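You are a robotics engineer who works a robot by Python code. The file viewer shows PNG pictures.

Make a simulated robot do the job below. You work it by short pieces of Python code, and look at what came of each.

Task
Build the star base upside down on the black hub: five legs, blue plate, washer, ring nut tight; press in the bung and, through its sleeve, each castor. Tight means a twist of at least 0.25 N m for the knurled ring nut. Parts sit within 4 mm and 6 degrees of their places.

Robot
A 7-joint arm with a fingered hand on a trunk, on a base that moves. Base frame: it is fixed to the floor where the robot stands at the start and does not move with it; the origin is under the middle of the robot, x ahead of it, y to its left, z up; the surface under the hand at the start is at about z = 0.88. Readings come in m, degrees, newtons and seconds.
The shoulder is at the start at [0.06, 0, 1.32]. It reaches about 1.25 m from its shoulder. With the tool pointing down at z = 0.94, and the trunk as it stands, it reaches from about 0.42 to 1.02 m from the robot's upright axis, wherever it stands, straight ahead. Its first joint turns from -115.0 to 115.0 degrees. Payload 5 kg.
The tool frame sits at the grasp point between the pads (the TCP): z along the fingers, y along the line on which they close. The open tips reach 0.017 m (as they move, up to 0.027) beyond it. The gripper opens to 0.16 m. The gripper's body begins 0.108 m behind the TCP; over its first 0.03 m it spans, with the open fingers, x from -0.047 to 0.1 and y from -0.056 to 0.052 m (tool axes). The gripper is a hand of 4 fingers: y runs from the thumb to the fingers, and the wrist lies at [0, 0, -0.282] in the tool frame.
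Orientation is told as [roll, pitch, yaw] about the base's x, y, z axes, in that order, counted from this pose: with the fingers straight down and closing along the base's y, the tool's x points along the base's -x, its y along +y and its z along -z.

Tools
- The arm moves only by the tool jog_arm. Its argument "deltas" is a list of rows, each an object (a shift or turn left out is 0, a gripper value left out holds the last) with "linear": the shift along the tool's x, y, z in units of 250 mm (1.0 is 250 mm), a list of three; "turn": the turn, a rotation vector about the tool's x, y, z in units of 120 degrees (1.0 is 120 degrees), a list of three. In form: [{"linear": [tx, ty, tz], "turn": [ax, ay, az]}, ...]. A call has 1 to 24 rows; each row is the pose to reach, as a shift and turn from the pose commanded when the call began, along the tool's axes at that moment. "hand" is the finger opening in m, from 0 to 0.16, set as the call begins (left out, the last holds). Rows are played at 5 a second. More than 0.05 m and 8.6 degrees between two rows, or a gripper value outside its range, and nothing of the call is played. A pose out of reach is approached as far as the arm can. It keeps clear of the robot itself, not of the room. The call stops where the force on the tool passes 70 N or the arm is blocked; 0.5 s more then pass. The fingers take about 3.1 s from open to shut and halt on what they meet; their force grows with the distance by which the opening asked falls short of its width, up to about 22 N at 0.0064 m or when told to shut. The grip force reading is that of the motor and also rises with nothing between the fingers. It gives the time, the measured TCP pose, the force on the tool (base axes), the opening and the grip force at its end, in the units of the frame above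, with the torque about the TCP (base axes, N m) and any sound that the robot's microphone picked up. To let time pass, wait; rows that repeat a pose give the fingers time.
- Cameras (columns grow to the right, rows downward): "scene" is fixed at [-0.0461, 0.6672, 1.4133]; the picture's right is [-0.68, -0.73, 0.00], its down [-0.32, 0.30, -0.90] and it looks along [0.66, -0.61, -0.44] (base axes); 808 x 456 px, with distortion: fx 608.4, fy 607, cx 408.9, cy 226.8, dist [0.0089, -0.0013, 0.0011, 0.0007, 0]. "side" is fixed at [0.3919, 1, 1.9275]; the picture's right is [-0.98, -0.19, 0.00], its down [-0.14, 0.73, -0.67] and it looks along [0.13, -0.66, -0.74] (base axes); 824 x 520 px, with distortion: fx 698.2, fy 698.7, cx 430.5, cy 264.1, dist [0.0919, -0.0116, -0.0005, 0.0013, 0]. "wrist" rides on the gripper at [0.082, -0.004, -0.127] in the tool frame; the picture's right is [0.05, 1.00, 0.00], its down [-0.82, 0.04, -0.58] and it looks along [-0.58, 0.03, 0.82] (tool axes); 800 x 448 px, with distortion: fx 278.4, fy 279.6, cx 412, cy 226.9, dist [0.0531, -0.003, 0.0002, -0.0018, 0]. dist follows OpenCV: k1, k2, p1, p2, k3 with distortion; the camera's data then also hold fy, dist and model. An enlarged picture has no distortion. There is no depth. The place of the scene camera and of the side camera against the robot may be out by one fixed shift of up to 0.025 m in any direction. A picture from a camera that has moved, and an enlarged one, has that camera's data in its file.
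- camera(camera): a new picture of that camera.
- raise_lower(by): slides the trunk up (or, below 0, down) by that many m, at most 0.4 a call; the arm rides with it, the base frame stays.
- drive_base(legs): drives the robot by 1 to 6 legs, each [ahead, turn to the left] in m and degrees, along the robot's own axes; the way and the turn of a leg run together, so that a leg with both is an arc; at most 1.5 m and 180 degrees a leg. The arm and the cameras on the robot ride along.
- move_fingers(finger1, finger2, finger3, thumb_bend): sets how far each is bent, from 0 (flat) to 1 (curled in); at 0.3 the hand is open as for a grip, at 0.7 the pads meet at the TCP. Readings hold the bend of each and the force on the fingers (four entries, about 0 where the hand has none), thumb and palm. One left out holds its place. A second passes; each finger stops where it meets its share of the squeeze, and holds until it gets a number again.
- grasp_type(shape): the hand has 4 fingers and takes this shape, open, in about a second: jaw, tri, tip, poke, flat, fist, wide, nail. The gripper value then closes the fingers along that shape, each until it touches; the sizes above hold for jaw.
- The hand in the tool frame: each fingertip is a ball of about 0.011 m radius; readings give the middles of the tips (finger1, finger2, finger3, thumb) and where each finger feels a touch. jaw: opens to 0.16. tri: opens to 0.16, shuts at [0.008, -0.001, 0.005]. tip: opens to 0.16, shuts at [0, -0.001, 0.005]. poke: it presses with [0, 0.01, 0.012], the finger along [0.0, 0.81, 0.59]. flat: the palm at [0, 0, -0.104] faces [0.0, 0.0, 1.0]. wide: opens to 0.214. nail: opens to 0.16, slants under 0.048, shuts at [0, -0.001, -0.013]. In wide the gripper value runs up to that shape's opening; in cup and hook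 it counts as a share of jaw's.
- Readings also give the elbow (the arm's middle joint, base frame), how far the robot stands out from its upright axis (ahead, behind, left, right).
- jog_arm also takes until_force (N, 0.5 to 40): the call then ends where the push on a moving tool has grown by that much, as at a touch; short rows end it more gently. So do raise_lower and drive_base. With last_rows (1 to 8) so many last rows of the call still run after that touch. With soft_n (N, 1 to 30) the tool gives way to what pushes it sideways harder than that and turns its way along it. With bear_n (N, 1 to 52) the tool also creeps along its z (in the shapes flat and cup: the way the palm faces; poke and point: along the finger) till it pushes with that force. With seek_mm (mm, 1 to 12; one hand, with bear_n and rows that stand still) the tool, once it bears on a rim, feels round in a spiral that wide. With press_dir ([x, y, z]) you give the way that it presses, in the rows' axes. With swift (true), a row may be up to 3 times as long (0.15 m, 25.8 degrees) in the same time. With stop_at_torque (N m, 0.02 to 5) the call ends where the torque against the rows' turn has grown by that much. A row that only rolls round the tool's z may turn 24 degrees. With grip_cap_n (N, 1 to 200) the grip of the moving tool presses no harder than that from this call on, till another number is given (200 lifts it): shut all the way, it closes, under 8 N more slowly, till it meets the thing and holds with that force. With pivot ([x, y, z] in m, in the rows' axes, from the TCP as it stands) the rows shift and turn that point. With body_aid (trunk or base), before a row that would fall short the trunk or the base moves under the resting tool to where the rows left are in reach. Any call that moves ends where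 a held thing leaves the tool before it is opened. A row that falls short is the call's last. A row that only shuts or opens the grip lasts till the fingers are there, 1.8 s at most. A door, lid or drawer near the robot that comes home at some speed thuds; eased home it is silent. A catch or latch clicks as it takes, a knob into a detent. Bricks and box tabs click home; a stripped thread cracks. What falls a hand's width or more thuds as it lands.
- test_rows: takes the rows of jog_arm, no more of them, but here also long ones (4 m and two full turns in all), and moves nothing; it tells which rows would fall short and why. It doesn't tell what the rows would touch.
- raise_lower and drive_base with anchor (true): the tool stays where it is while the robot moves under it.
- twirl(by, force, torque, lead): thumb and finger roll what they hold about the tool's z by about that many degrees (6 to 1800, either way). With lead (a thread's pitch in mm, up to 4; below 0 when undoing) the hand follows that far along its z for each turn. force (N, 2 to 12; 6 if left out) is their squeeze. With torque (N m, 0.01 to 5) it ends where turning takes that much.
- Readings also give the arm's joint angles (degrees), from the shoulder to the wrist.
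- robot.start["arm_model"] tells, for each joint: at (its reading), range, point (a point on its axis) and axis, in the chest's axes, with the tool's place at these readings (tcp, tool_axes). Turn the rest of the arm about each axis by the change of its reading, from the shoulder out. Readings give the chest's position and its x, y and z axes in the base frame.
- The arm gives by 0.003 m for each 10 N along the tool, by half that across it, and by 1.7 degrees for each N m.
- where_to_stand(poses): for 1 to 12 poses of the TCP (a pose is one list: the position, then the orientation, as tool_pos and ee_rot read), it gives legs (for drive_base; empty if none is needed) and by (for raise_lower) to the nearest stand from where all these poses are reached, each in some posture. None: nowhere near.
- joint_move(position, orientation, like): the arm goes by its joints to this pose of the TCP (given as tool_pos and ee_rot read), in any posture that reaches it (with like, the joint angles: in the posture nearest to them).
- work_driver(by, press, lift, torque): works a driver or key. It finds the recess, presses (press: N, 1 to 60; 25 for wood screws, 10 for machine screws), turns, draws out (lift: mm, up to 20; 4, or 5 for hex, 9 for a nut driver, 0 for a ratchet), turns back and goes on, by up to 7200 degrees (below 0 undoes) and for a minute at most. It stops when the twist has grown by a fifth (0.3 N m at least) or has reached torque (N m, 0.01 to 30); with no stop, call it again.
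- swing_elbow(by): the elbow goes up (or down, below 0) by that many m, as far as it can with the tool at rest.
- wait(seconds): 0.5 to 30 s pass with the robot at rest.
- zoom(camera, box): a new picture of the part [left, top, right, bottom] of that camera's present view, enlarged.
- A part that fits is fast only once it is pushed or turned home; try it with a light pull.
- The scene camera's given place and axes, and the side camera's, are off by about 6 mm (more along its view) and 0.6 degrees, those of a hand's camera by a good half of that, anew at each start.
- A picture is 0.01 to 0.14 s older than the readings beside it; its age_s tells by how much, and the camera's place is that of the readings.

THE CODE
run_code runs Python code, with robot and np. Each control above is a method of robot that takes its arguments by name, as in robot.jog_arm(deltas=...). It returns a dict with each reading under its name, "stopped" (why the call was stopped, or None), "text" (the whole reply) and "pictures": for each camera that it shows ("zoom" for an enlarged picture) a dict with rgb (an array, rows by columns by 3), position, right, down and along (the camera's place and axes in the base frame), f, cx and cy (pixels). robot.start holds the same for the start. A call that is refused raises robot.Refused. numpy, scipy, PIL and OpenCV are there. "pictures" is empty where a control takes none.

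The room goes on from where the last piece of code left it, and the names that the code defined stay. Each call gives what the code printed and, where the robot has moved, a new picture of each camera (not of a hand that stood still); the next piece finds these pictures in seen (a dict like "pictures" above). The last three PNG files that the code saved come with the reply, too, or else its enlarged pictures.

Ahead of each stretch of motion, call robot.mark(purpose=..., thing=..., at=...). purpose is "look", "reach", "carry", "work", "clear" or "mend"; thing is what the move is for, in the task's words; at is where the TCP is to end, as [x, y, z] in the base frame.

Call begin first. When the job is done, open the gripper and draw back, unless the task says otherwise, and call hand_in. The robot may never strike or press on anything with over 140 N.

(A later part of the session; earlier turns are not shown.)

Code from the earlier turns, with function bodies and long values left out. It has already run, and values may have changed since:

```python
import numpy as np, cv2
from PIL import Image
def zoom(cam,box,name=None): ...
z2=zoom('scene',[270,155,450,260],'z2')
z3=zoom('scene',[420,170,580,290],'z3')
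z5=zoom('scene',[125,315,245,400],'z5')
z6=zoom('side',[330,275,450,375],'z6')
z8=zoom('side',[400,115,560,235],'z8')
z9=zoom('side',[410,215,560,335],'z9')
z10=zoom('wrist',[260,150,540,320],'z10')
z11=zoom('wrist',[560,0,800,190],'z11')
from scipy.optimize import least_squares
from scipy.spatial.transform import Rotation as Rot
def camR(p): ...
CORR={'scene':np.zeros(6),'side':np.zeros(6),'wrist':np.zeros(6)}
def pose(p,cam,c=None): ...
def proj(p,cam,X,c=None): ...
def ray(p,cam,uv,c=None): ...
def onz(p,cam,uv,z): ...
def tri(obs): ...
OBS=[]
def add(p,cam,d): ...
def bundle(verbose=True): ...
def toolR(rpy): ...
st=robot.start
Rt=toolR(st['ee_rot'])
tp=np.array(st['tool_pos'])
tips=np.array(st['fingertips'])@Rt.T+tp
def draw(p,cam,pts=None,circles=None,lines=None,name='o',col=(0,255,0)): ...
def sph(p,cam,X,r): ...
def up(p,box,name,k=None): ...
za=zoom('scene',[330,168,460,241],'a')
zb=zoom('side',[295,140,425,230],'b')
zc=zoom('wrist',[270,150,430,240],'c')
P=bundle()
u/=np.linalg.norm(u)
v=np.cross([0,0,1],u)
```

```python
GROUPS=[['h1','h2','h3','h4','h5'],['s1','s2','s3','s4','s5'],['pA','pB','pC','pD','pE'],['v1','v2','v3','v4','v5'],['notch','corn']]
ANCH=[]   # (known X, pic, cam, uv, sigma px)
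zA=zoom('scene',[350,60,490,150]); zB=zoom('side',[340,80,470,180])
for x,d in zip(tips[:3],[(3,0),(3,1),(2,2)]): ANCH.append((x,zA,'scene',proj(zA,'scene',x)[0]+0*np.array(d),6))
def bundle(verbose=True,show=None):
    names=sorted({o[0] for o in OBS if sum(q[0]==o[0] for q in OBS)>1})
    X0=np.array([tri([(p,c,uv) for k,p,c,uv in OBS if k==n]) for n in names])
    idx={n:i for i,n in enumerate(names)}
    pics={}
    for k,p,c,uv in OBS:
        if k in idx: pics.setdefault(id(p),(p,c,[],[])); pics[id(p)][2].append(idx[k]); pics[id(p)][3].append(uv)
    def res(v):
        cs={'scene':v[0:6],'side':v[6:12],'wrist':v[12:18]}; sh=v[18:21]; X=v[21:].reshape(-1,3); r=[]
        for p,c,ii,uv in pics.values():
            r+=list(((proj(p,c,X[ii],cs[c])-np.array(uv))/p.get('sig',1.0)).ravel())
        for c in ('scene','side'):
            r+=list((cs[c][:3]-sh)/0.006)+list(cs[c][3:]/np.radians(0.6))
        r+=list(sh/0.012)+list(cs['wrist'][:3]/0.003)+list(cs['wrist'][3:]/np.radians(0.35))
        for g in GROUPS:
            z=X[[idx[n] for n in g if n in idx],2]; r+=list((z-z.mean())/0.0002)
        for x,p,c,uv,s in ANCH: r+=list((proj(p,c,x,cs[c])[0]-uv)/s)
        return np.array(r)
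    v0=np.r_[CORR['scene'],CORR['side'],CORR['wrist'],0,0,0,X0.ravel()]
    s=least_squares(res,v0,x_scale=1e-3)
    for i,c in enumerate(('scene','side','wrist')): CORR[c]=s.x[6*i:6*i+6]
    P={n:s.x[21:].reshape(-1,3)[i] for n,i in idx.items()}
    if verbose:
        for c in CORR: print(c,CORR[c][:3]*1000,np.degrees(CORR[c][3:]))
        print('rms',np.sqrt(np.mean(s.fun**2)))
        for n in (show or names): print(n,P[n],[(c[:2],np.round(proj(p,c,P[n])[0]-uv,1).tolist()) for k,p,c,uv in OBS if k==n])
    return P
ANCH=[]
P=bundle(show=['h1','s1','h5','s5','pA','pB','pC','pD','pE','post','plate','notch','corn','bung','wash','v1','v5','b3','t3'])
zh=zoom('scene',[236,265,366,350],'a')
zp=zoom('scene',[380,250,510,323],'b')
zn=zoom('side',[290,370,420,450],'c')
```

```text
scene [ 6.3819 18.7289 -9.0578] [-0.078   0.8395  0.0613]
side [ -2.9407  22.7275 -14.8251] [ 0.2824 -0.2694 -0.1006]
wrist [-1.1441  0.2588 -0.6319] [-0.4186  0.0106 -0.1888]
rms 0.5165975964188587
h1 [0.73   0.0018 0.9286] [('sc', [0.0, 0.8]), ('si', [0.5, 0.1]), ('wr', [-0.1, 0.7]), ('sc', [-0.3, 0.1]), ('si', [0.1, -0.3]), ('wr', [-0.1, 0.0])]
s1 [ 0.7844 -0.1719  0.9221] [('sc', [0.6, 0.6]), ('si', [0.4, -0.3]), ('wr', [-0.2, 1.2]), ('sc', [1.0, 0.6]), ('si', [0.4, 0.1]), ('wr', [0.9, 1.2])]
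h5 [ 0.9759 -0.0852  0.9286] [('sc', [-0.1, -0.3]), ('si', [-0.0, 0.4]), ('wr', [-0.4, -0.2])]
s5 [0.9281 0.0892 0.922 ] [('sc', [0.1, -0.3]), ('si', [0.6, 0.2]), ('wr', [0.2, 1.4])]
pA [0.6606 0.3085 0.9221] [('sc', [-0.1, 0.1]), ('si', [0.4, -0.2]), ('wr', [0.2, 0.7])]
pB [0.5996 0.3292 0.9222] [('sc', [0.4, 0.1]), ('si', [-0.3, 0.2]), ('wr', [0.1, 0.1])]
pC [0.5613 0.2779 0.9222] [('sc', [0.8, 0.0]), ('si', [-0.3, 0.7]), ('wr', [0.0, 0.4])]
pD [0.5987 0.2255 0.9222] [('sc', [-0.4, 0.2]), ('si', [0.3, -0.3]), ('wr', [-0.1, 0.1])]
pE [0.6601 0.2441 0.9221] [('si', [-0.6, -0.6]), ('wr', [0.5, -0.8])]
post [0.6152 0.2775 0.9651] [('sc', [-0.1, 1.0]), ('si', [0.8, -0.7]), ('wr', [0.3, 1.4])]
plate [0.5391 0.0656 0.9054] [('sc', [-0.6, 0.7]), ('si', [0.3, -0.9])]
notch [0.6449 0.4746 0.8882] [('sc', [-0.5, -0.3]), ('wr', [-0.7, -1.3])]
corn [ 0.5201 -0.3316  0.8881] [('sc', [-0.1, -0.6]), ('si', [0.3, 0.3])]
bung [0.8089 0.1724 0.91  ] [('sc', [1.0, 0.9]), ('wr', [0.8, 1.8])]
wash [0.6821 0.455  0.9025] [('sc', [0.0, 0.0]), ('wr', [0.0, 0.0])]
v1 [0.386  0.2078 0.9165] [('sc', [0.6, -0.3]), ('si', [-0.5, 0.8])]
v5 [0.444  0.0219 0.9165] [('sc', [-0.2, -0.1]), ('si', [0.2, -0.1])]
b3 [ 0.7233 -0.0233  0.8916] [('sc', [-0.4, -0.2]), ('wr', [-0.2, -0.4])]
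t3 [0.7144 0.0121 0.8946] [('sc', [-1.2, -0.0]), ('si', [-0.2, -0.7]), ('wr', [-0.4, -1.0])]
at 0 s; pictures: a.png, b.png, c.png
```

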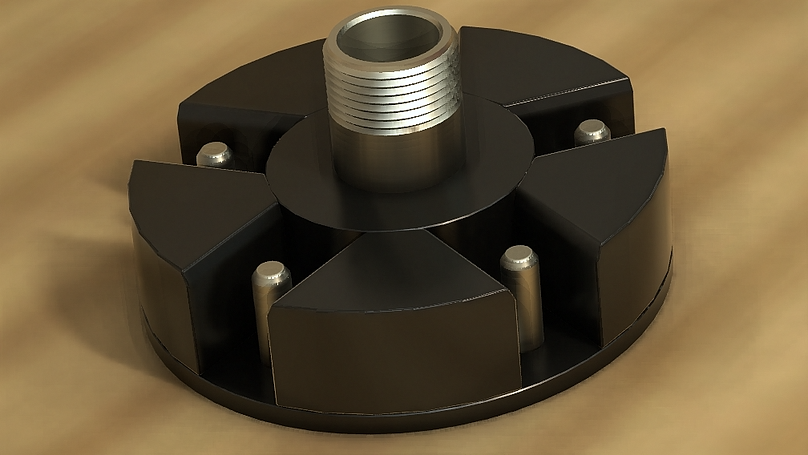

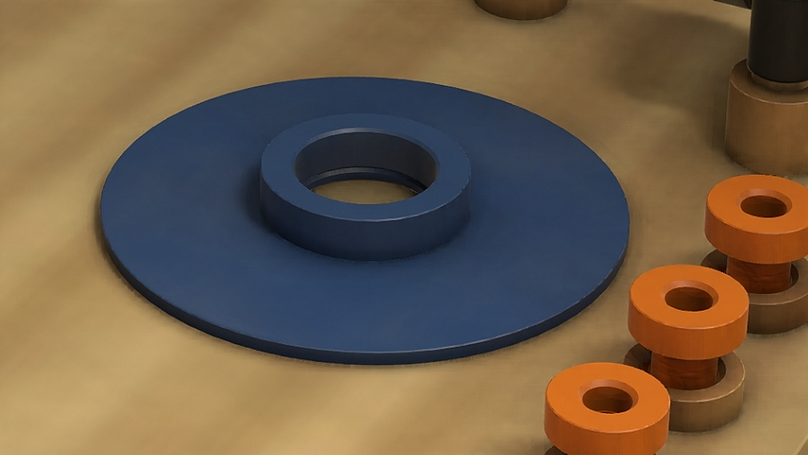

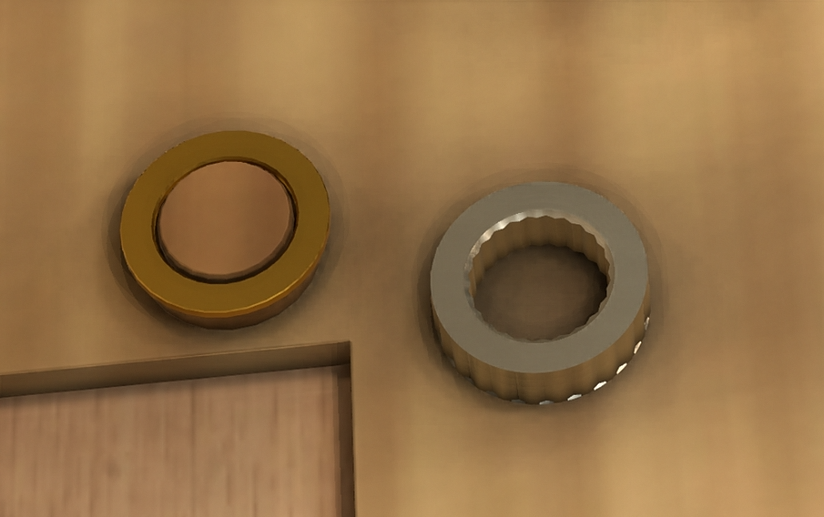

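```python
from scipy.ndimage import map_coordinates, gaussian_filter
def fitcirc(views,z=None,r=None,c=None,z0=0.9):
    # views: list of (pic,cam,[uv..])
    rays=[(ray(p,cam,uv)) for p,cam,uvs in views for uv in uvs]
    pts=np.array([t+d*((z or z0)-t[2])/d[2] for t,d in rays]); c0=pts.mean(0)
    def un(v): return (v[:2] if c is None else np.array(c[:2])),(v[2] if z is None else z),(v[3] if r is None else r)
    def res(v):
        cc,zz,rr=un(v); q=np.array([t+d*(zz-t[2])/d[2] for t,d in rays])
        return np.r_[(np.linalg.norm(q[:,:2]-cc,axis=1)-rr)*1000,(v-v0)*0.01]
    v0=np.r_[c0,np.linalg.norm(pts-c0,axis=1).mean()]
    s=least_squares(res,v0,x_scale=1e-3); cc,zz,rr=un(s.x)
    return np.r_[cc,zz],round(float(rr),5),round(float(np.sqrt(np.mean(s.fun**2))),2)
print('plate boss',fitcirc([(zp,'scene',[(260,166),(471,166),(365,113),(365,220)]),(z9,'side',[(211,143),(327,143),(269,101),(269,187)])]))
print('plate hole',fitcirc([(zp,'scene',[(293,166),(439,166),(365,128),(365,204)]),(z9,'side',[(229,143),(309,143),(269,114),(269,174)])]))
print('plate top',fitcirc([(zp,'scene',[(101,207),(629,212),(365,77),(365,353)]),(z9,'side',[(122,163),(415,163),(269,57),(269,271)])]))
print('nut top',fitcirc([(z5,'scene',[(321,303),(569,250),(480,203),(405,352)]),(zn,'side',[(431,285),(648,270),(545,182),(535,372)])]))
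print('nut in',fitcirc([(z5,'scene',[(360,293),(530,260),(470,224),(420,329)]),(zn,'side',[(464,282),(616,272),(543,210),(538,343)])]))
print('wash top',fitcirc([(z5,'scene',[(184,148),(410,104),(335,61),(255,188)]),(zn,'side',[(121,228),(329,212),(232,130),(215,311)])]))
print('wash in',fitcirc([(z5,'scene',[(218,140),(376,108),(322,79),(265,168)]),(zn,'side',[(153,226),(298,214),(230,156),(220,284)])]))
hc=np.mean([P['p'+k] for k in 'ABCDE'],0); print('hub',hc,[ (round(np.degrees(np.arctan2(*(P['p'+k]-hc)[1::-1])),1),round(np.linalg.norm(P['p'+k]-hc),4)) for k in 'ABCDE'])
print('post out',fitcirc([(zh,'scene',[(326,40),(458,36),(392,6),(392,72)]),(z6,'side',[(352,151),(453,151),(402,114),(402,189)])],z0=0.96))
print('post in',fitcirc([(zh,'scene',[(337,39),(444,37),(392,11),(392,64)]),(z6,'side',[(361,151),(444,151),(402,120),(402,184)])],z0=0.96))
print('core',fitcirc([(zh,'scene',[(265,165),(534,150),(395,232),(300,205),(500,195)]),(z6,'side',[(303,228),(512,222),(410,305),(330,282),(490,275)])],z0=0.93))
print('base bottom',fitcirc([(zh,'scene',[(400,433),(300,424),(200,384),(520,415),(620,362)]),(z6,'side',[(410,458),(300,436),(520,430),(580,383),(240,389)])],c=hc))
print('base top',fitcirc([(zh,'scene',[(400,415),(300,408),(200,372),(522,389),(604,348)]),(z6,'side',[(385,447),(465,441),(300,426),(560,392)])],c=hc))
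print(tri([(zh,'scene',(200,373)),(z6,'side',(385,447))]),tri([(zh,'scene',(276,405)),(z6,'side',(464,441))]))
```

```text
plate boss (array([0.5392, 0.0652, 0.9044]), 0.02727, 0.29)
plate hole (array([0.5391, 0.0652, 0.9044]), 0.01902, 0.37)
plate top (array([0.5395, 0.0642, 0.8916]), 0.06876, 0.21)
nut top (array([0.5968, 0.4559, 0.9046]), 0.02787, 0.19)
nut in (array([0.5966, 0.4561, 0.9048]), 0.01943, 0.11)
wash top (array([0.6816, 0.4549, 0.9032]), 0.02705, 0.06)
wash in (array([0.6814, 0.4551, 0.9034]), 0.01896, 0.1)
hub [0.6161 0.2771 0.9222] [(np.float64(35.2), np.float64(0.0545)), (np.float64(107.5), np.float64(0.0547)), (np.float64(179.1), np.float64(0.0548)), (np.float64(-108.6), np.float64(0.0544)), (np.float64(-36.8), np.float64(0.055))]
post out (array([0.6154, 0.2771, 0.9642]), 0.01718, 0.44)
post in (array([0.6152, 0.2778, 0.9649]), 0.01412, 0.15)
core (array([0.6148, 0.278 , 0.9278]), 0.03616, 0.93)
base bottom (array([0.6161, 0.2771, 0.8876]), 0.07212, 1.15)
base top (array([0.6161, 0.2771, 0.8943]), 0.07251, 0.42)
[0.6074 0.349  0.8947] [0.5816 0.342  0.8951]
at 0 s; pictures: none, as the robot has not moved
```

```python
S=st['pictures']
for n,a,b in [('shelf front right',(329,101),(259,115)),('shelf back right',(282,93),(189,119)),('shelf front left',(131,176),(241,306)),('shelf back left',(69,160),(153,310))]:
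    X=tri([(S['scene'],'scene',a),(S['side'],'side',b)]); print(n,X,proj(S['scene'],'scene',X),proj(S['side'],'side',X))
print('lamp base',onz(S['side'],'side',(270,500),0.9), onz(S['side'],'side',(270,459),0.9),onz(S['scene'],'scene',(84,378),0.9))
for uv in [(347,470),(570,448),(233,434),(260,152)]: print('board',onz(S['side'],'side',uv,0.888))
HC=np.array([0.6158,0.2773]); 
ANG={k:35.3+72*i for i,k in enumerate('ABCDE')}
def dirv(a): a=np.radians(a); return np.array([np.cos(a),np.sin(a),0.])
def legpoly(h,a,z=None):
    u=dirv(a); v=dirv(a+90); h=np.array(h,float)
    pts=[(-15,-12,0),(22,-12,0),(22,-14.3,0),(170,-9.5,-15),(170,9.5,-15),(22,14.3,0),(22,12,0),(-15,12,0),(-15,-12,0)]
    return np.array([h+(a_*u+b_*v+np.array([0,0,c_]))/1000 for a_,b_,c_ in pts])
L=[];C=[]
for k,a in ANG.items():
    h=np.r_[HC,0.9286]+0.0547*dirv(a); L.append(legpoly(h,a)); C.append((h+0.182*dirv(a)-[0,0,0.0065],0.015))
zs=zoom('side',[230,190,570,480]); draw(zs,'side',lines=L,circles=C,name='a')
zl=zoom('side',[130,330,400,520],'b')
zbg=zoom('side',[245,215,375,297],'c')
```

```text
shelf front right [ 0.9413 -0.0295  1.0997] [[329.0217 100.9764]] [[258.9876 115.0308]]
shelf back right [ 1.0719 -0.0009  1.0947] [[280.8938  94.1796]] [[189.6334 117.3479]]
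shelf front left [0.8011 0.4207 1.0941] [[129.1013 177.8574]] [[241.5845 303.6681]]
shelf back left [0.9206 0.4607 1.099 ] [[ 69.1738 159.8362]] [[152.9459 310.2253]]
lamp base [0.7145 0.6251 0.9   ] [0.7377 0.5633 0.9   ] [0.6744 0.5624 0.9   ]
board [0.6179 0.553  0.888 ]
board [0.2801 0.4472 0.888 ]
board [0.8156 0.5278 0.888 ]
board [ 1.0323 -0.168   0.888 ]
at 0 s; pictures: a.png, b.png, c.png
```

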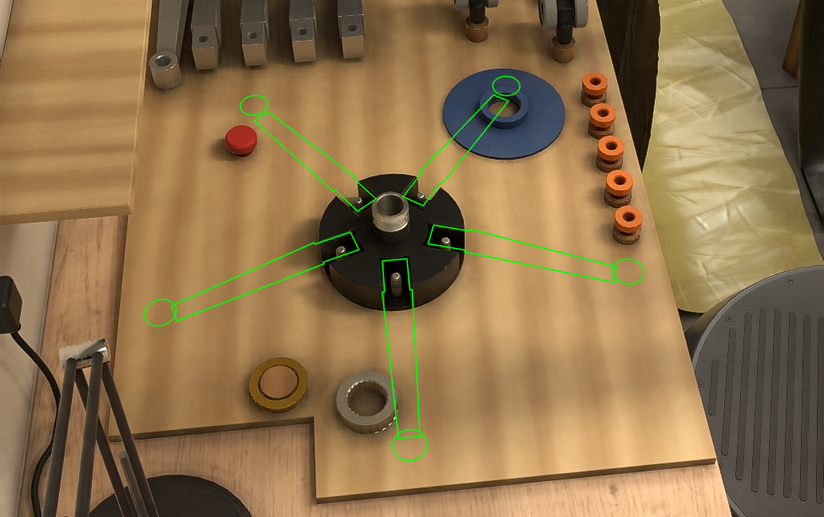

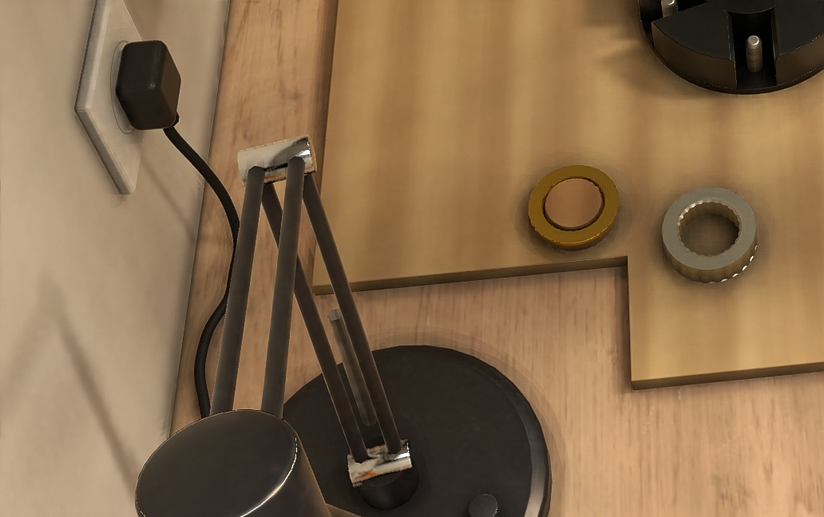

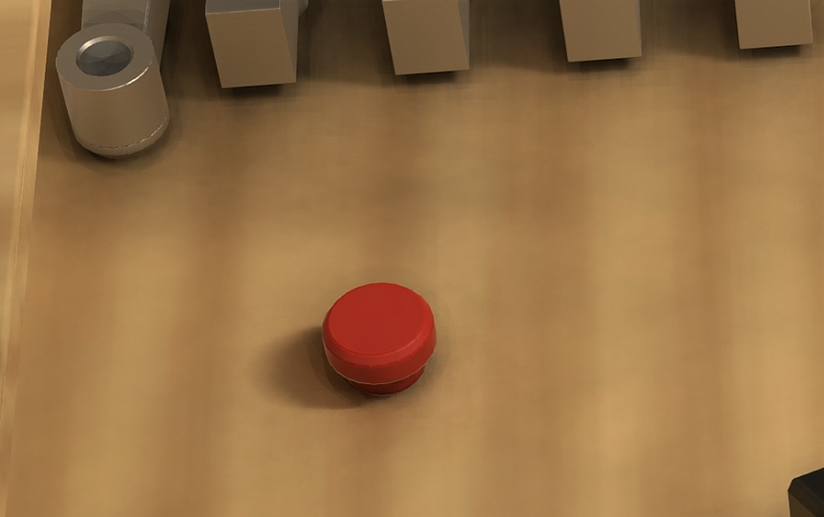

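```python
EX=dirv(17.4); EY=dirv(107.4)
def lay(X): X=np.array(X); return np.array([X@EX,X@EY,X[2]])
def unlay(x,y,z): return x*EX+y*EY+np.array([0,0,z])
def T2B(q,R=Rt,t=tp): return np.array(q)@R.T+t
zA=zoom('scene',[330,0,530,145]); zB=zoom('side',[310,0,530,175])
L=[]
for z in (-0.108,-0.138,-0.167,-0.2,-0.24,-0.282):
    L.append(T2B([[-.05,-.056,z],[.05,-.056,z],[.05,.056,z],[-.05,.056,z],[-.05,-.056,z]]))
L.append(T2B([[0,0,0],[0,0,-0.3]]))
draw(zA,'scene',lines=L,name='a'); draw(zB,'side',lines=L,name='b')
zc=zoom('scene',[55,80,345,243],'c')
```

```text
at 0 s; pictures: a.png, b.png, c.png
```

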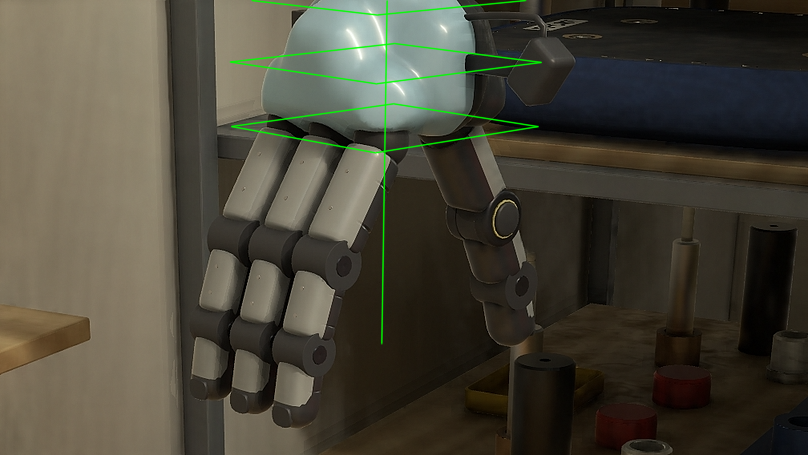

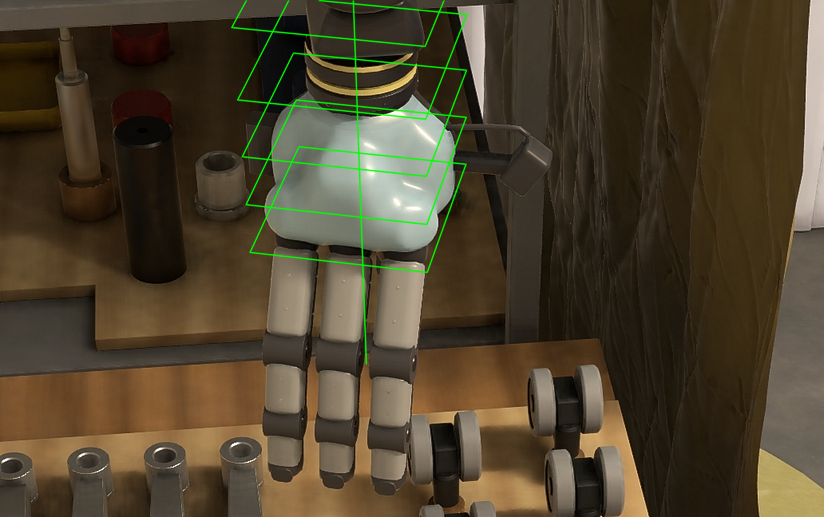

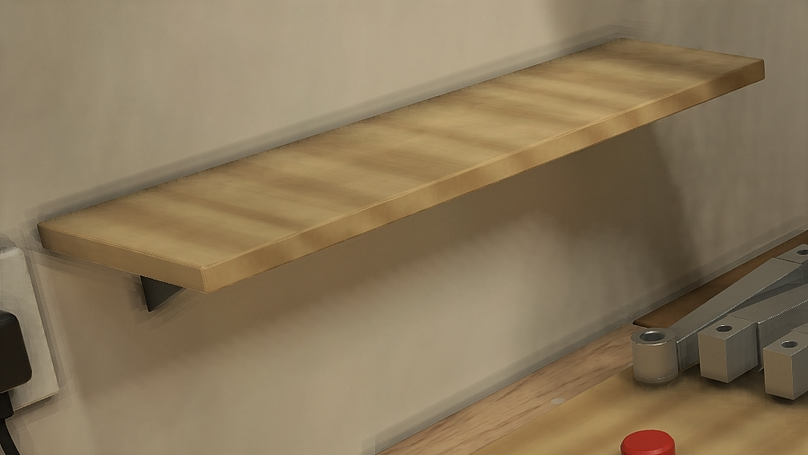

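```python
zs1=zoom('side',[140,100,400,330],'a')
for n,uv in [('FR',(764,59)),('FRb',(764,77)),('FL',(201,269)),('FLb',(205,292)),('BL',(37,224)),('BR',(625,39))]:
    print(n,lay(onz(zc,'scene',uv,1.098)),lay(onz(zc,'scene',uv,1.083)))
# finger joint hubs on finger1's +x face (x=+0.043) and the thumb's (x=+0.013)
def onx(p,cam,uv,x):
    t,d=ray(p,cam,uv); t=(t-tp)@Rt; d=d@Rt; return t+d*(x-t[0])/d[0]
for n,uv,x in [('f pip',(343,267),0.044),('f dip',(320,355),0.043),('t j',(508,216),0.017),('t ip',(521,285),0.013)]:
    print(n,onx(zA,'scene',uv,x))
print('cam',(tri([(zA,'scene',(542,70)),(zB,'side',(526,165))])-tp)@Rt)
zc1=zoom('scene',[440,178,575,285],'b')
zc2=zoom('side',[440,140,540,230],'c')
```

```text
FR [ 0.8916 -0.3142  1.098 ] [ 0.9271 -0.3623  1.083 ]
FRb [ 0.8623 -0.2735  1.098 ] [ 0.8964 -0.3195  1.083 ]
FL [0.888  0.1658 1.098 ] [0.9233 0.1413 1.083 ]
FLb [0.8606 0.1853 1.098 ] [0.8946 0.1618 1.083 ]
BL [1.0186 0.1647 1.098 ] [1.0603 0.1401 1.083 ]
BR [ 1.0167 -0.3108  1.098 ] [ 1.0583 -0.3586  1.083 ]
f pip [ 0.044   0.0698 -0.0572]
f dip [ 0.043   0.0834 -0.018 ]
t j [ 0.017  -0.0745 -0.0572]
t ip [ 0.013  -0.092  -0.0178]
cam [ 0.0937 -0.0057 -0.1424]
at 0 s; pictures: a.png, b.png, c.png
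```

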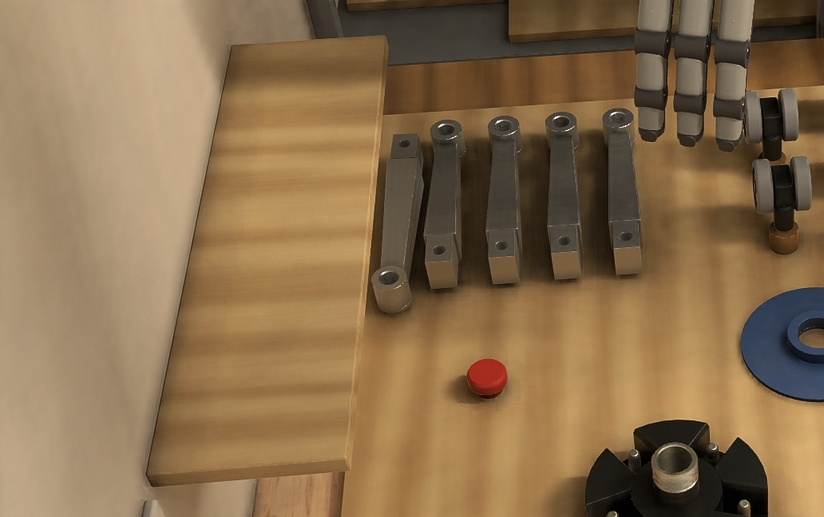

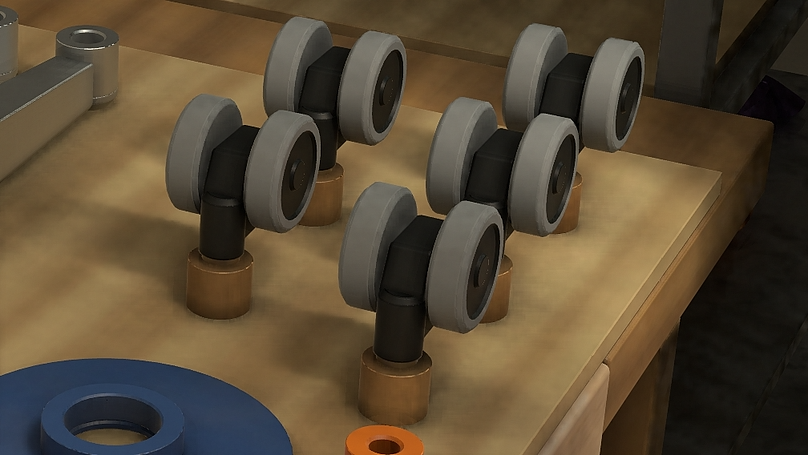

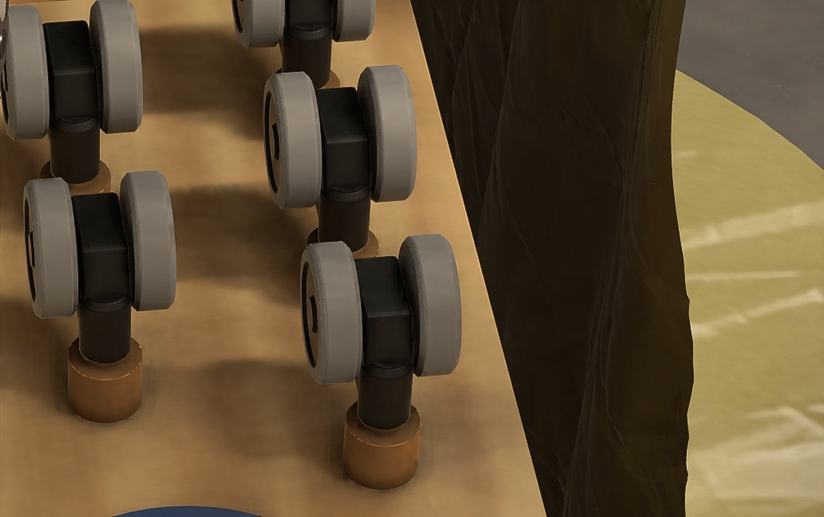

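```python
print('holder1',fitcirc([(zc1,'scene',[(360,361),(432,362),(396,378),(372,374),(422,373)]),(zc2,'side',[(345,420),(420,418),(383,445),(356,438),(410,437)])]))
print('holder2',fitcirc([(zc1,'scene',[(187,259),(254,260),(220,273),(198,270),(244,269)]),(zc2,'side',[(69,354),(142,352),(106,378),(80,371),(132,370)])]))
print('barrel1 bottom',fitcirc([(zc1,'scene',[(374,351),(422,352),(398,363)]),(zc2,'side',[(358,410),(411,410),(385,429)])]))
for n,a,b in [('body top front R',(428,262),(409,313)),('body top front L',(388,256),(367,316))]:
    print(n,lay(tri([(zc1,'scene',a),(zc2,'side',b)])))
for uv in [(320,178),(490,272),(558,190)]: print(lay(onz(zc1,'scene',uv,0.912)))
print('bung',fitcirc([(zbg,'side',[(326,320),(432,318),(380,283),(378,355)]),(z2,'scene',[(52,363),(131,360),(92,342),(90,378)]),(z10,'wrist',[(668,199),(724,199),(696,173),(696,225)])]))
print('sleeve5',fitcirc([(zp,'scene',[(706,205),(765,175),(760,235),(720,226),(725,183)]),(z9,'side',[(457,88),(517,88),(487,66),(487,110)])]))
print('sleeve4',fitcirc([(zp,'scene',[(629,298),(748,300),(689,265),(689,334)]),(z9,'side',[(476,163),(537,163),(506,140),(506,186)])]))
for k in ['h1','h2','h3','h4','h5','s1','s2','s3','s4','s5','v1','v5','plate','bung','wash','post']: print(k,lay(P[k]))
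r=robot.test_rows(deltas=[{'linear':[0,1.6,0.5],'turn':[0,0,1.4]}]); print(r['text'])
```

```text
holder1 (array([ 0.489 , -0.0432,  0.9088]), 0.01364, 0.6)
holder2 (array([ 0.5939, -0.0578,  0.9097]), 0.01356, 0.57)
barrel1 bottom (array([ 0.4881, -0.043 ,  0.9136]), 0.00944, 0.2)
body top front R [ 0.4457 -0.1942  0.9524]
body top front L [ 0.4612 -0.1936  0.9521]
[ 0.5418 -0.323   0.912 ]
[ 0.445  -0.2725  0.912 ]
[ 0.445  -0.3638  0.912 ]
bung (array([0.809 , 0.1718, 0.9106]), 0.01678, 1.36)
sleeve5 (array([0.4441, 0.0216, 0.9162]), 0.01436, 0.46)
sleeve4 (array([0.4293, 0.0681, 0.9162]), 0.01445, 0.46)
h1 [ 0.6971 -0.2165  0.9286]
h2 [ 0.7539 -0.2167  0.9286]
h3 [ 0.8105 -0.2169  0.9286]
h4 [ 0.8673 -0.2167  0.9286]
h5 [ 0.9058 -0.3732  0.9286]
s1 [ 0.6971 -0.3986  0.9221]
s2 [ 0.754  -0.3984  0.9221]
s3 [ 0.8107 -0.3987  0.9221]
s4 [ 0.8678 -0.3987  0.9221]
s5 [ 0.9123 -0.1924  0.922 ]
v1 [0.4305 0.0829 0.9165]
v5 [ 0.4302 -0.1118  0.9165]
plate [ 0.534  -0.0986  0.9054]
bung [ 0.8235 -0.0774  0.91  ]
wash [0.787  0.2302 0.9025]
post [0.67   0.0808 0.9651]
every row is in reach
fingertips at the last pose, as now bent (base frame): [[0.688, 0.323, 1.015], [0.659, 0.317, 1.015], [0.63, 0.31, 1.015], [0.621, 0.495, 1.018]]
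at 0 s; pictures: scene, wrist, side
```

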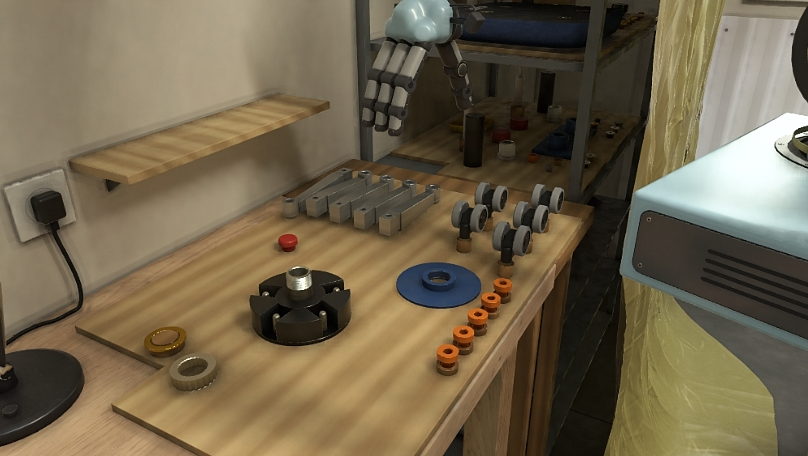

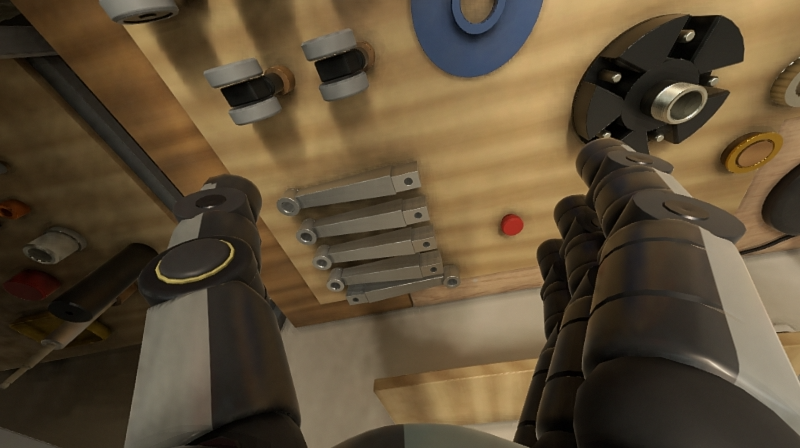

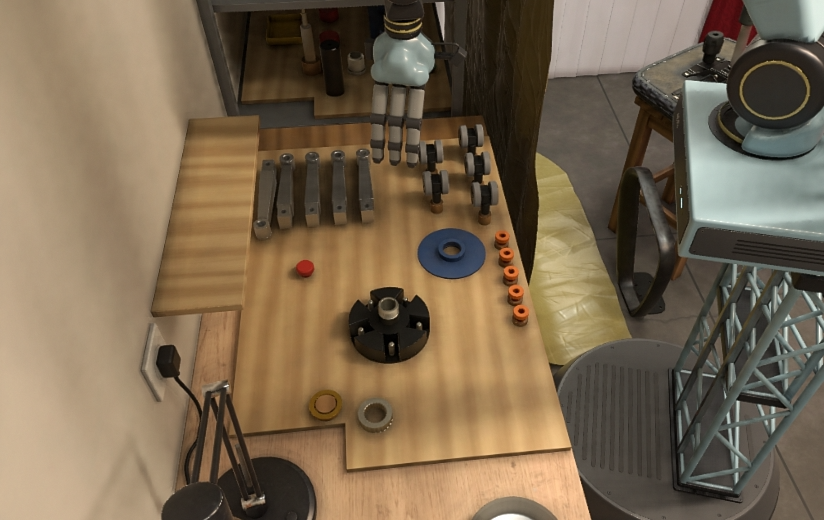

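```python
from scipy.spatial.transform import Slerp
R0=np.diag([-1.,1,-1])
def yawR(yaw,pitch=0,roll=0):
    # hand pointing down at this yaw, then turned about its own y (pitch) and x (roll)
    return Rot.from_euler('z',yaw,degrees=True).as_matrix()@R0@Rot.from_euler('YX',[pitch,roll],degrees=True).as_matrix()
def rpy(R): return Rot.from_matrix(R@R0.T).as_euler('xyz',degrees=True)
class St: pass
G=St(); G.p=np.array(st['tool_pos']); G.R=toolR(st['ee_rot']); G.r=st; G.log=[]
def meas(r=None):
    r=r or G.r; return np.array(r['tool_pos']),toolR(r['ee_rot'])
def show(r):
    print('t %.1f'%r['t'],'stop:',r['stopped'],'| pos',r['tool_pos'],'rot',r['ee_rot'],'| F',r['wrist_force'],'T',r['wrist_torque'],'| w',r['width'],'grip',r['grip_force'],'ff',r['finger forces'])
    known=('t:','tool_pos','ee_rot','wrist_force','wrist_torque','width','grip_force','shape','bend','finger forces','fingertips:','joint angles','elbow','trunk travel','robot x','stands out','chest ')
    for l in r['text'].split('\n'):
        if l.strip() and not l.startswith(known): print('   >',l)
def plan(wps,v=0.04,w=8.0,blend=0.04,p0=None,R0_=None,ease=True):
    ps=[G.p if p0 is None else p0]+[np.array(a[0],float) for a in wps]; Rs=[G.R if R0_ is None else R0_]
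    for a in wps: Rs.append(Rs[-1] if a[1] is None else a[1])
    n=len(ps)-1; sl=Slerp(np.arange(n+1),Rot.from_matrix(Rs))
    seg=[np.linalg.norm(ps[i+1]-ps[i]) for i in range(n)]
    PP=[];RR=[]
    def lin(s): i=min(int(s),n-1); return ps[i]+(s-i)*(ps[i+1]-ps[i])
    cut=[(0,0)]+[(min(.5,(wps[i-1][2] if len(wps[i-1])>2 else blend)/max(seg[i-1],1e-9)),min(.5,(wps[i-1][2] if len(wps[i-1])>2 else blend)/max(seg[i],1e-9))) for i in range(1,n)]+[(0,0)]
    for i in range(n):
        for s in np.linspace(i+cut[i][1],i+1-cut[i+1][0],60): PP.append(lin(s)); RR.append(s)
        if i<n-1:
            a,b,c=i+1-cut[i+1][0],i+1,i+1+cut[i+1][1]
            for q in np.linspace(0,1,40):
                PP.append((1-q)**2*lin(a)+2*q*(1-q)*ps[i+1]+q*q*lin(c)); RR.append((1-q)**2*a+2*q*(1-q)*b+q*q*c)
    PP=np.array(PP); RR=np.clip(np.array(RR),0,n); Q=sl(RR)
    dl=np.linalg.norm(np.diff(PP,axis=0),axis=1)/v; da=np.degrees((Q[:-1].inv()*Q[1:]).magnitude())/w
    s=np.r_[0,np.cumsum(np.maximum(dl,da)+1e-9)]; tot=s[-1]
    N=1
    while True:
        k=np.arange(N)+0.5; wt=np.minimum(1,np.minimum(k/2,(N-k)/2.5)) if ease else np.ones(N)
        if wt.sum()>=tot-1e-4: break
        N+=1
    ss=np.cumsum(wt)/wt.sum()*tot
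    return [(np.array([np.interp(x,s,PP[:,j]) for j in range(3)]),sl(np.clip(np.interp(x,s,RR),0,n)).as_matrix()) for x in ss]
def rows(path,p0=None,R0_=None):
    p0=G.p if p0 is None else p0; Rr=G.R if R0_ is None else R0_
    return [{'linear':((p-p0)@Rr/0.25).tolist(),'turn':(Rot.from_matrix(Rr.T@R).as_rotvec(degrees=True)/120).tolist()} for p,R in path]
def play(path,hand=None,quiet=False,**kw):
    if hand is not None: kw['hand']=hand
    nc=int(np.ceil(len(path)/24)); m=int(np.ceil(len(path)/nc))
    for i in range(0,len(path),m):
        ch=path[i:i+m]; r=robot.jog_arm(deltas=rows(ch),**kw); G.r=r
        if r['stopped'] or 'bear_n' in kw or 'soft_n' in kw: G.p,G.R=meas(r)
        else: G.p,G.R=ch[-1]
        G.log.append((G.p.copy(),G.R.copy(),{k:v for k,v in r.items() if k!='pictures'}))
        if not quiet: show(r)
        if r['stopped']: break
    return r
def go(wps,hand=None,v=0.04,w=8.0,blend=0.04,ease=True,hold=0,**kw):
    path=plan(wps,v,w,blend,ease=ease); path+= [path[-1]]*hold
    return play(path,hand,**kw)
def grip(hand,n=1,**kw): return play([(G.p,G.R)]*n,hand,**kw)
def test(wps,**kw):
    r=robot.test_rows(deltas=rows(plan(wps,**kw))[:24]); print(r['text'])
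PL=np.array([0.5392,0.0652,0.8916])
tgt=PL+[0,0,0.026+0.035]
wp=[(tgt+[0.005,0,0.06],yawR(-45)),(tgt,yawR(-50))]
print(len(plan(wp)))
robot.mark(purpose='reach',thing='blue plate',at=tgt.tolist())
r=go(wp,hand=0.066)
print(r['fingertips'],r['joint angles'],G.p)
```

```text
10
t 2.5 stop: None | pos [0.5366, 0.0629, 0.9499] rot [-0.2, 0.2, -50.1] | F [0.3, 0.5, 0.6] T [0.04, 0.02, -0.02] | w 0.0659 grip 0.1 ff [0.0, 0.0, 0.0, 0.1, 0.0, 0.0]
   > joints allow a turn about the tool's z of: [270.0, -210.0]
[[0.0305, 0.0439, 0.0073], [-0.0003, 0.0427, 0.0079], [-0.0297, 0.0427, 0.0074], [-0.0003, -0.0467, 0.004]] [-2.8, 39.8, 5.3, 129.3, -16.9, 11.7, -16.4] [0.5392 0.0652 0.9526]
at 2 s; pictures: scene, wrist, side
```

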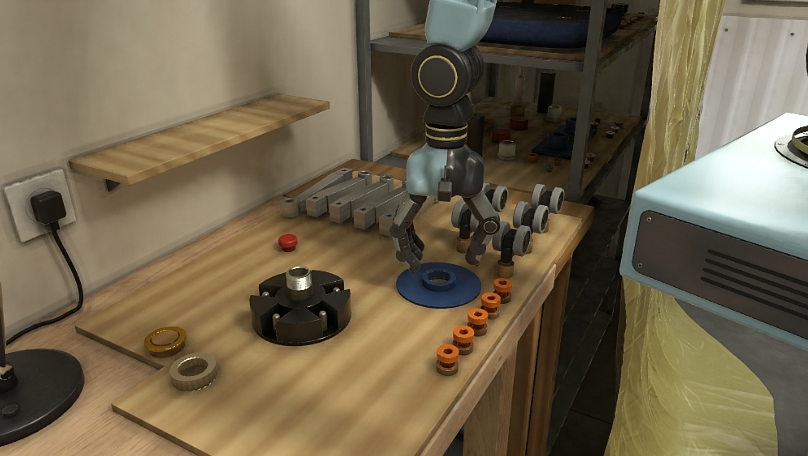

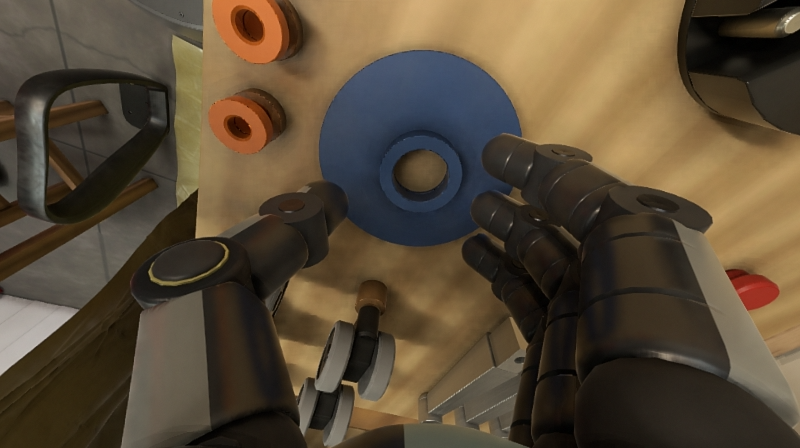

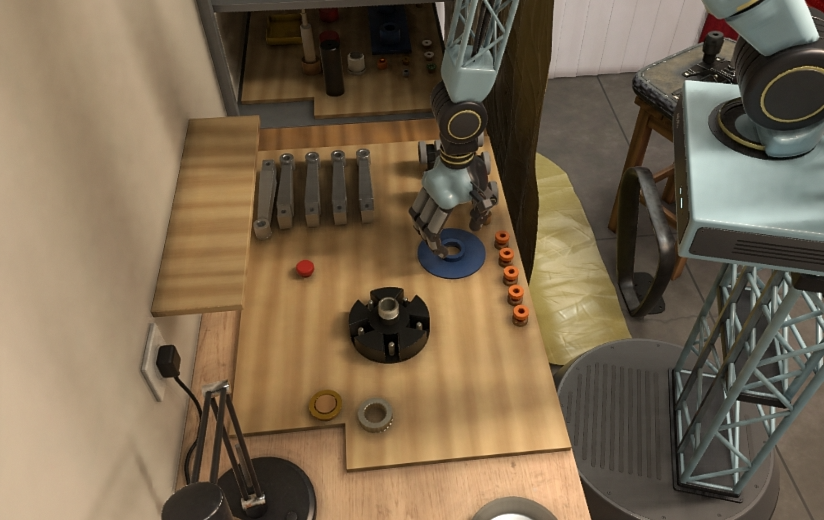

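```python
def camintool(r,p):
    t,R=meas(r); return (np.array(p['position'])-t)@R, Rot.from_matrix(R.T@camR(p)).as_rotvec(degrees=True)
print(camintool(st,st['pictures']['wrist'])); print(camintool(r,seen['wrist']))
print(r['text'])
w1=zoom('wrist',[300,40,540,260],'a')
w2=zoom('wrist',[170,0,350,170],'b')
sc=zoom('scene',[370,130,530,310],'c')
print(camintool(r,w1))
```

```text
(array([ 0.0832, -0.0057, -0.1258]), array([-28.1318, -26.6058,  84.2091]))
(array([ 0.0794, -0.0051, -0.1279]), array([-28.1026, -26.833 ,  83.9892]))
t: 2.5
tool_pos: [0.5366, 0.0629, 0.9499]
ee_rot: [-0.2, 0.2, -50.1]
wrist_force: [0.3, 0.5, 0.6]
wrist_torque: [0.04, 0.02, -0.02]
width: 0.0659
grip_force: 0.1
shape: jaw
bend: [0.54, 0.54, 0.54, 0.53]
finger forces: [0.0, 0.0, 0.0, 0.1, 0.0, 0.0]
fingertips: [[0.0305, 0.0439, 0.0073], [-0.0003, 0.0427, 0.0079], [-0.0297, 0.0427, 0.0074], [-0.0003, -0.0467, 0.004]]
joint angles: [-2.8, 39.8, 5.3, 129.3, -16.9, 11.7, -16.4]
elbow: [0.4106, 0.0206, 1.6747]
joints allow a turn about the tool's z of: [270.0, -210.0]
trunk travel left (down, up): [-0.675, 0.315]
robot x, y, heading: [0.0035, -0.0003, 0.1]
stands out: [0.629, 0.31, 0.35, 0.35]
chest position: [0.0012, -0.0, 1.3198]
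chest axes: [[1.0, 0.0, 0.0], [0.0, 1.0, -0.0001], [0.0, 0.0001, 1.0]]
(array([ 0.0794, -0.0051, -0.1279]), array([-28.1026, -26.833 ,  83.9892]))
at 2 s; pictures: a.png, b.png, c.png
```

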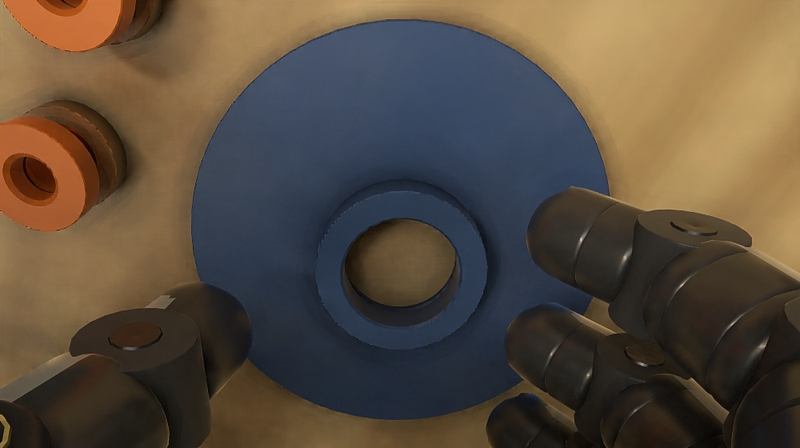

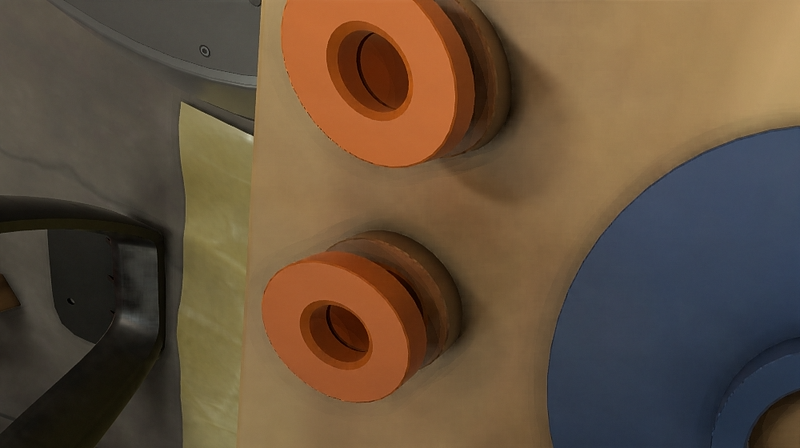

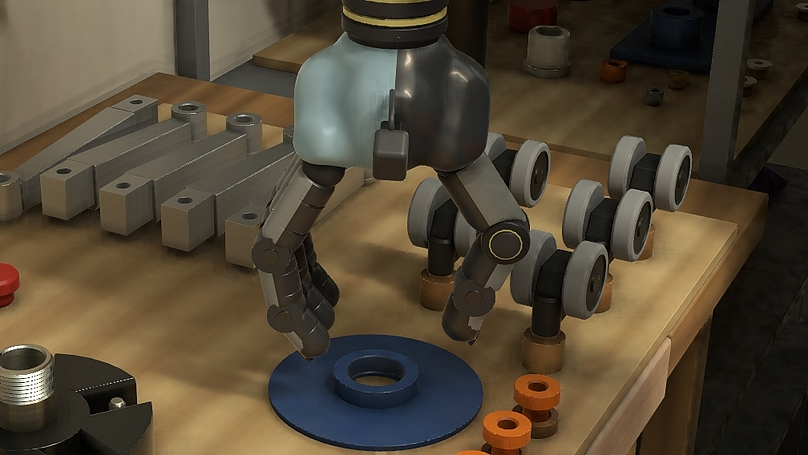

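```python
AM=st['arm_model']
def fk(r):
    q=np.radians(np.array(r['joint angles'])-np.array(AM['at'])); Rr=np.eye(3); t=np.zeros(3)
    for a,pt,qq in zip(AM['axis'],AM['point'],q):
        a=np.array(a)/np.linalg.norm(a); Rj=Rot.from_rotvec(a*qq).as_matrix(); pt=np.array(pt)
        t=t+Rr@(pt-Rj@pt); Rr=Rr@Rj
    Cm=np.array(r['chest axes']).T
    return Cm@(Rr@np.array(AM['tcp'])+t)+np.array(r['chest position']), Cm@Rr@np.array(AM['tool_axes']).T
def camin(t,R,p): return (np.array(p['position'])-t)@R, Rot.from_matrix(R.T@camR(p)).as_rotvec(degrees=True)
print('cmd',camin(G.p,G.R,w1))
for rr,p in ((st,st['pictures']['wrist']),(r,w1)):
    t,R=fk(rr); print('fk',t,rpy(R),camin(t,R,p))
print(w1['position'], seen['wrist']['position'], robot.camera(camera='wrist')['pictures']['wrist']['position'])
print('boss',fitcirc([(w1,'wrist',[(315,270),(487,270),(402,191),(402,349)])],z=0.9044))
print('plate',fitcirc([(w1,'wrist',[(191,230),(610,195),(402,19),(402,419),(260,77),(545,75)])],z=0.8916))
print('boss',fitcirc([(w1,'wrist',[(315,270),(487,270),(402,191),(402,349)])],r=0.02727))
print('plate',fitcirc([(w1,'wrist',[(191,230),(610,195),(402,19),(402,419),(260,77),(545,75)])],r=0.06876))
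print(onz(w2,'wrist',(336,334),0.9162),onz(w2,'wrist',(369,71),0.9162))
q=robot.camera(camera='side'); print(q['text'])
```

```text
cmd (array([ 0.0789, -0.008 , -0.1255]), array([-27.7762, -26.8473,  84.0624]))
fk [0.6419 0.0048 1.1473] [ 0.042  -0.0094  0.0801] (array([ 0.0833, -0.0056, -0.1261]), array([-28.0778, -26.6528,  84.2754]))
fk [0.5385 0.0628 0.951 ] [ -0.1514   0.104  -50.1387] (array([ 0.0805, -0.0064, -0.127 ]), array([-27.9984, -26.7799,  83.955 ]))
[0.4824 0.1205 1.0781] [0.4824 0.1205 1.0781] [0.4824 0.1205 1.0781]
boss (array([0.5416, 0.0622, 0.9044]), 0.02808, 0.01)
plate (array([0.5416, 0.0621, 0.8916]), 0.07085, 0.25)
boss (array([0.5399, 0.0638, 0.9094]), 0.02727, 0.01)
plate (array([0.5398, 0.0638, 0.8971]), 0.06876, 0.24)
[0.4421 0.017  0.9162] [0.427  0.0655 0.9162]
taken
at 2 s; pictures: none, as the robot has not moved
```

```python
w3=zoom('wrist',[440,120,600,290],'a')
w4=zoom('wrist',[250,160,390,240],'b')
w5=zoom('wrist',[640,0,800,150],'c')
```

```text
at 2 s; pictures: a.png, b.png, c.png
```

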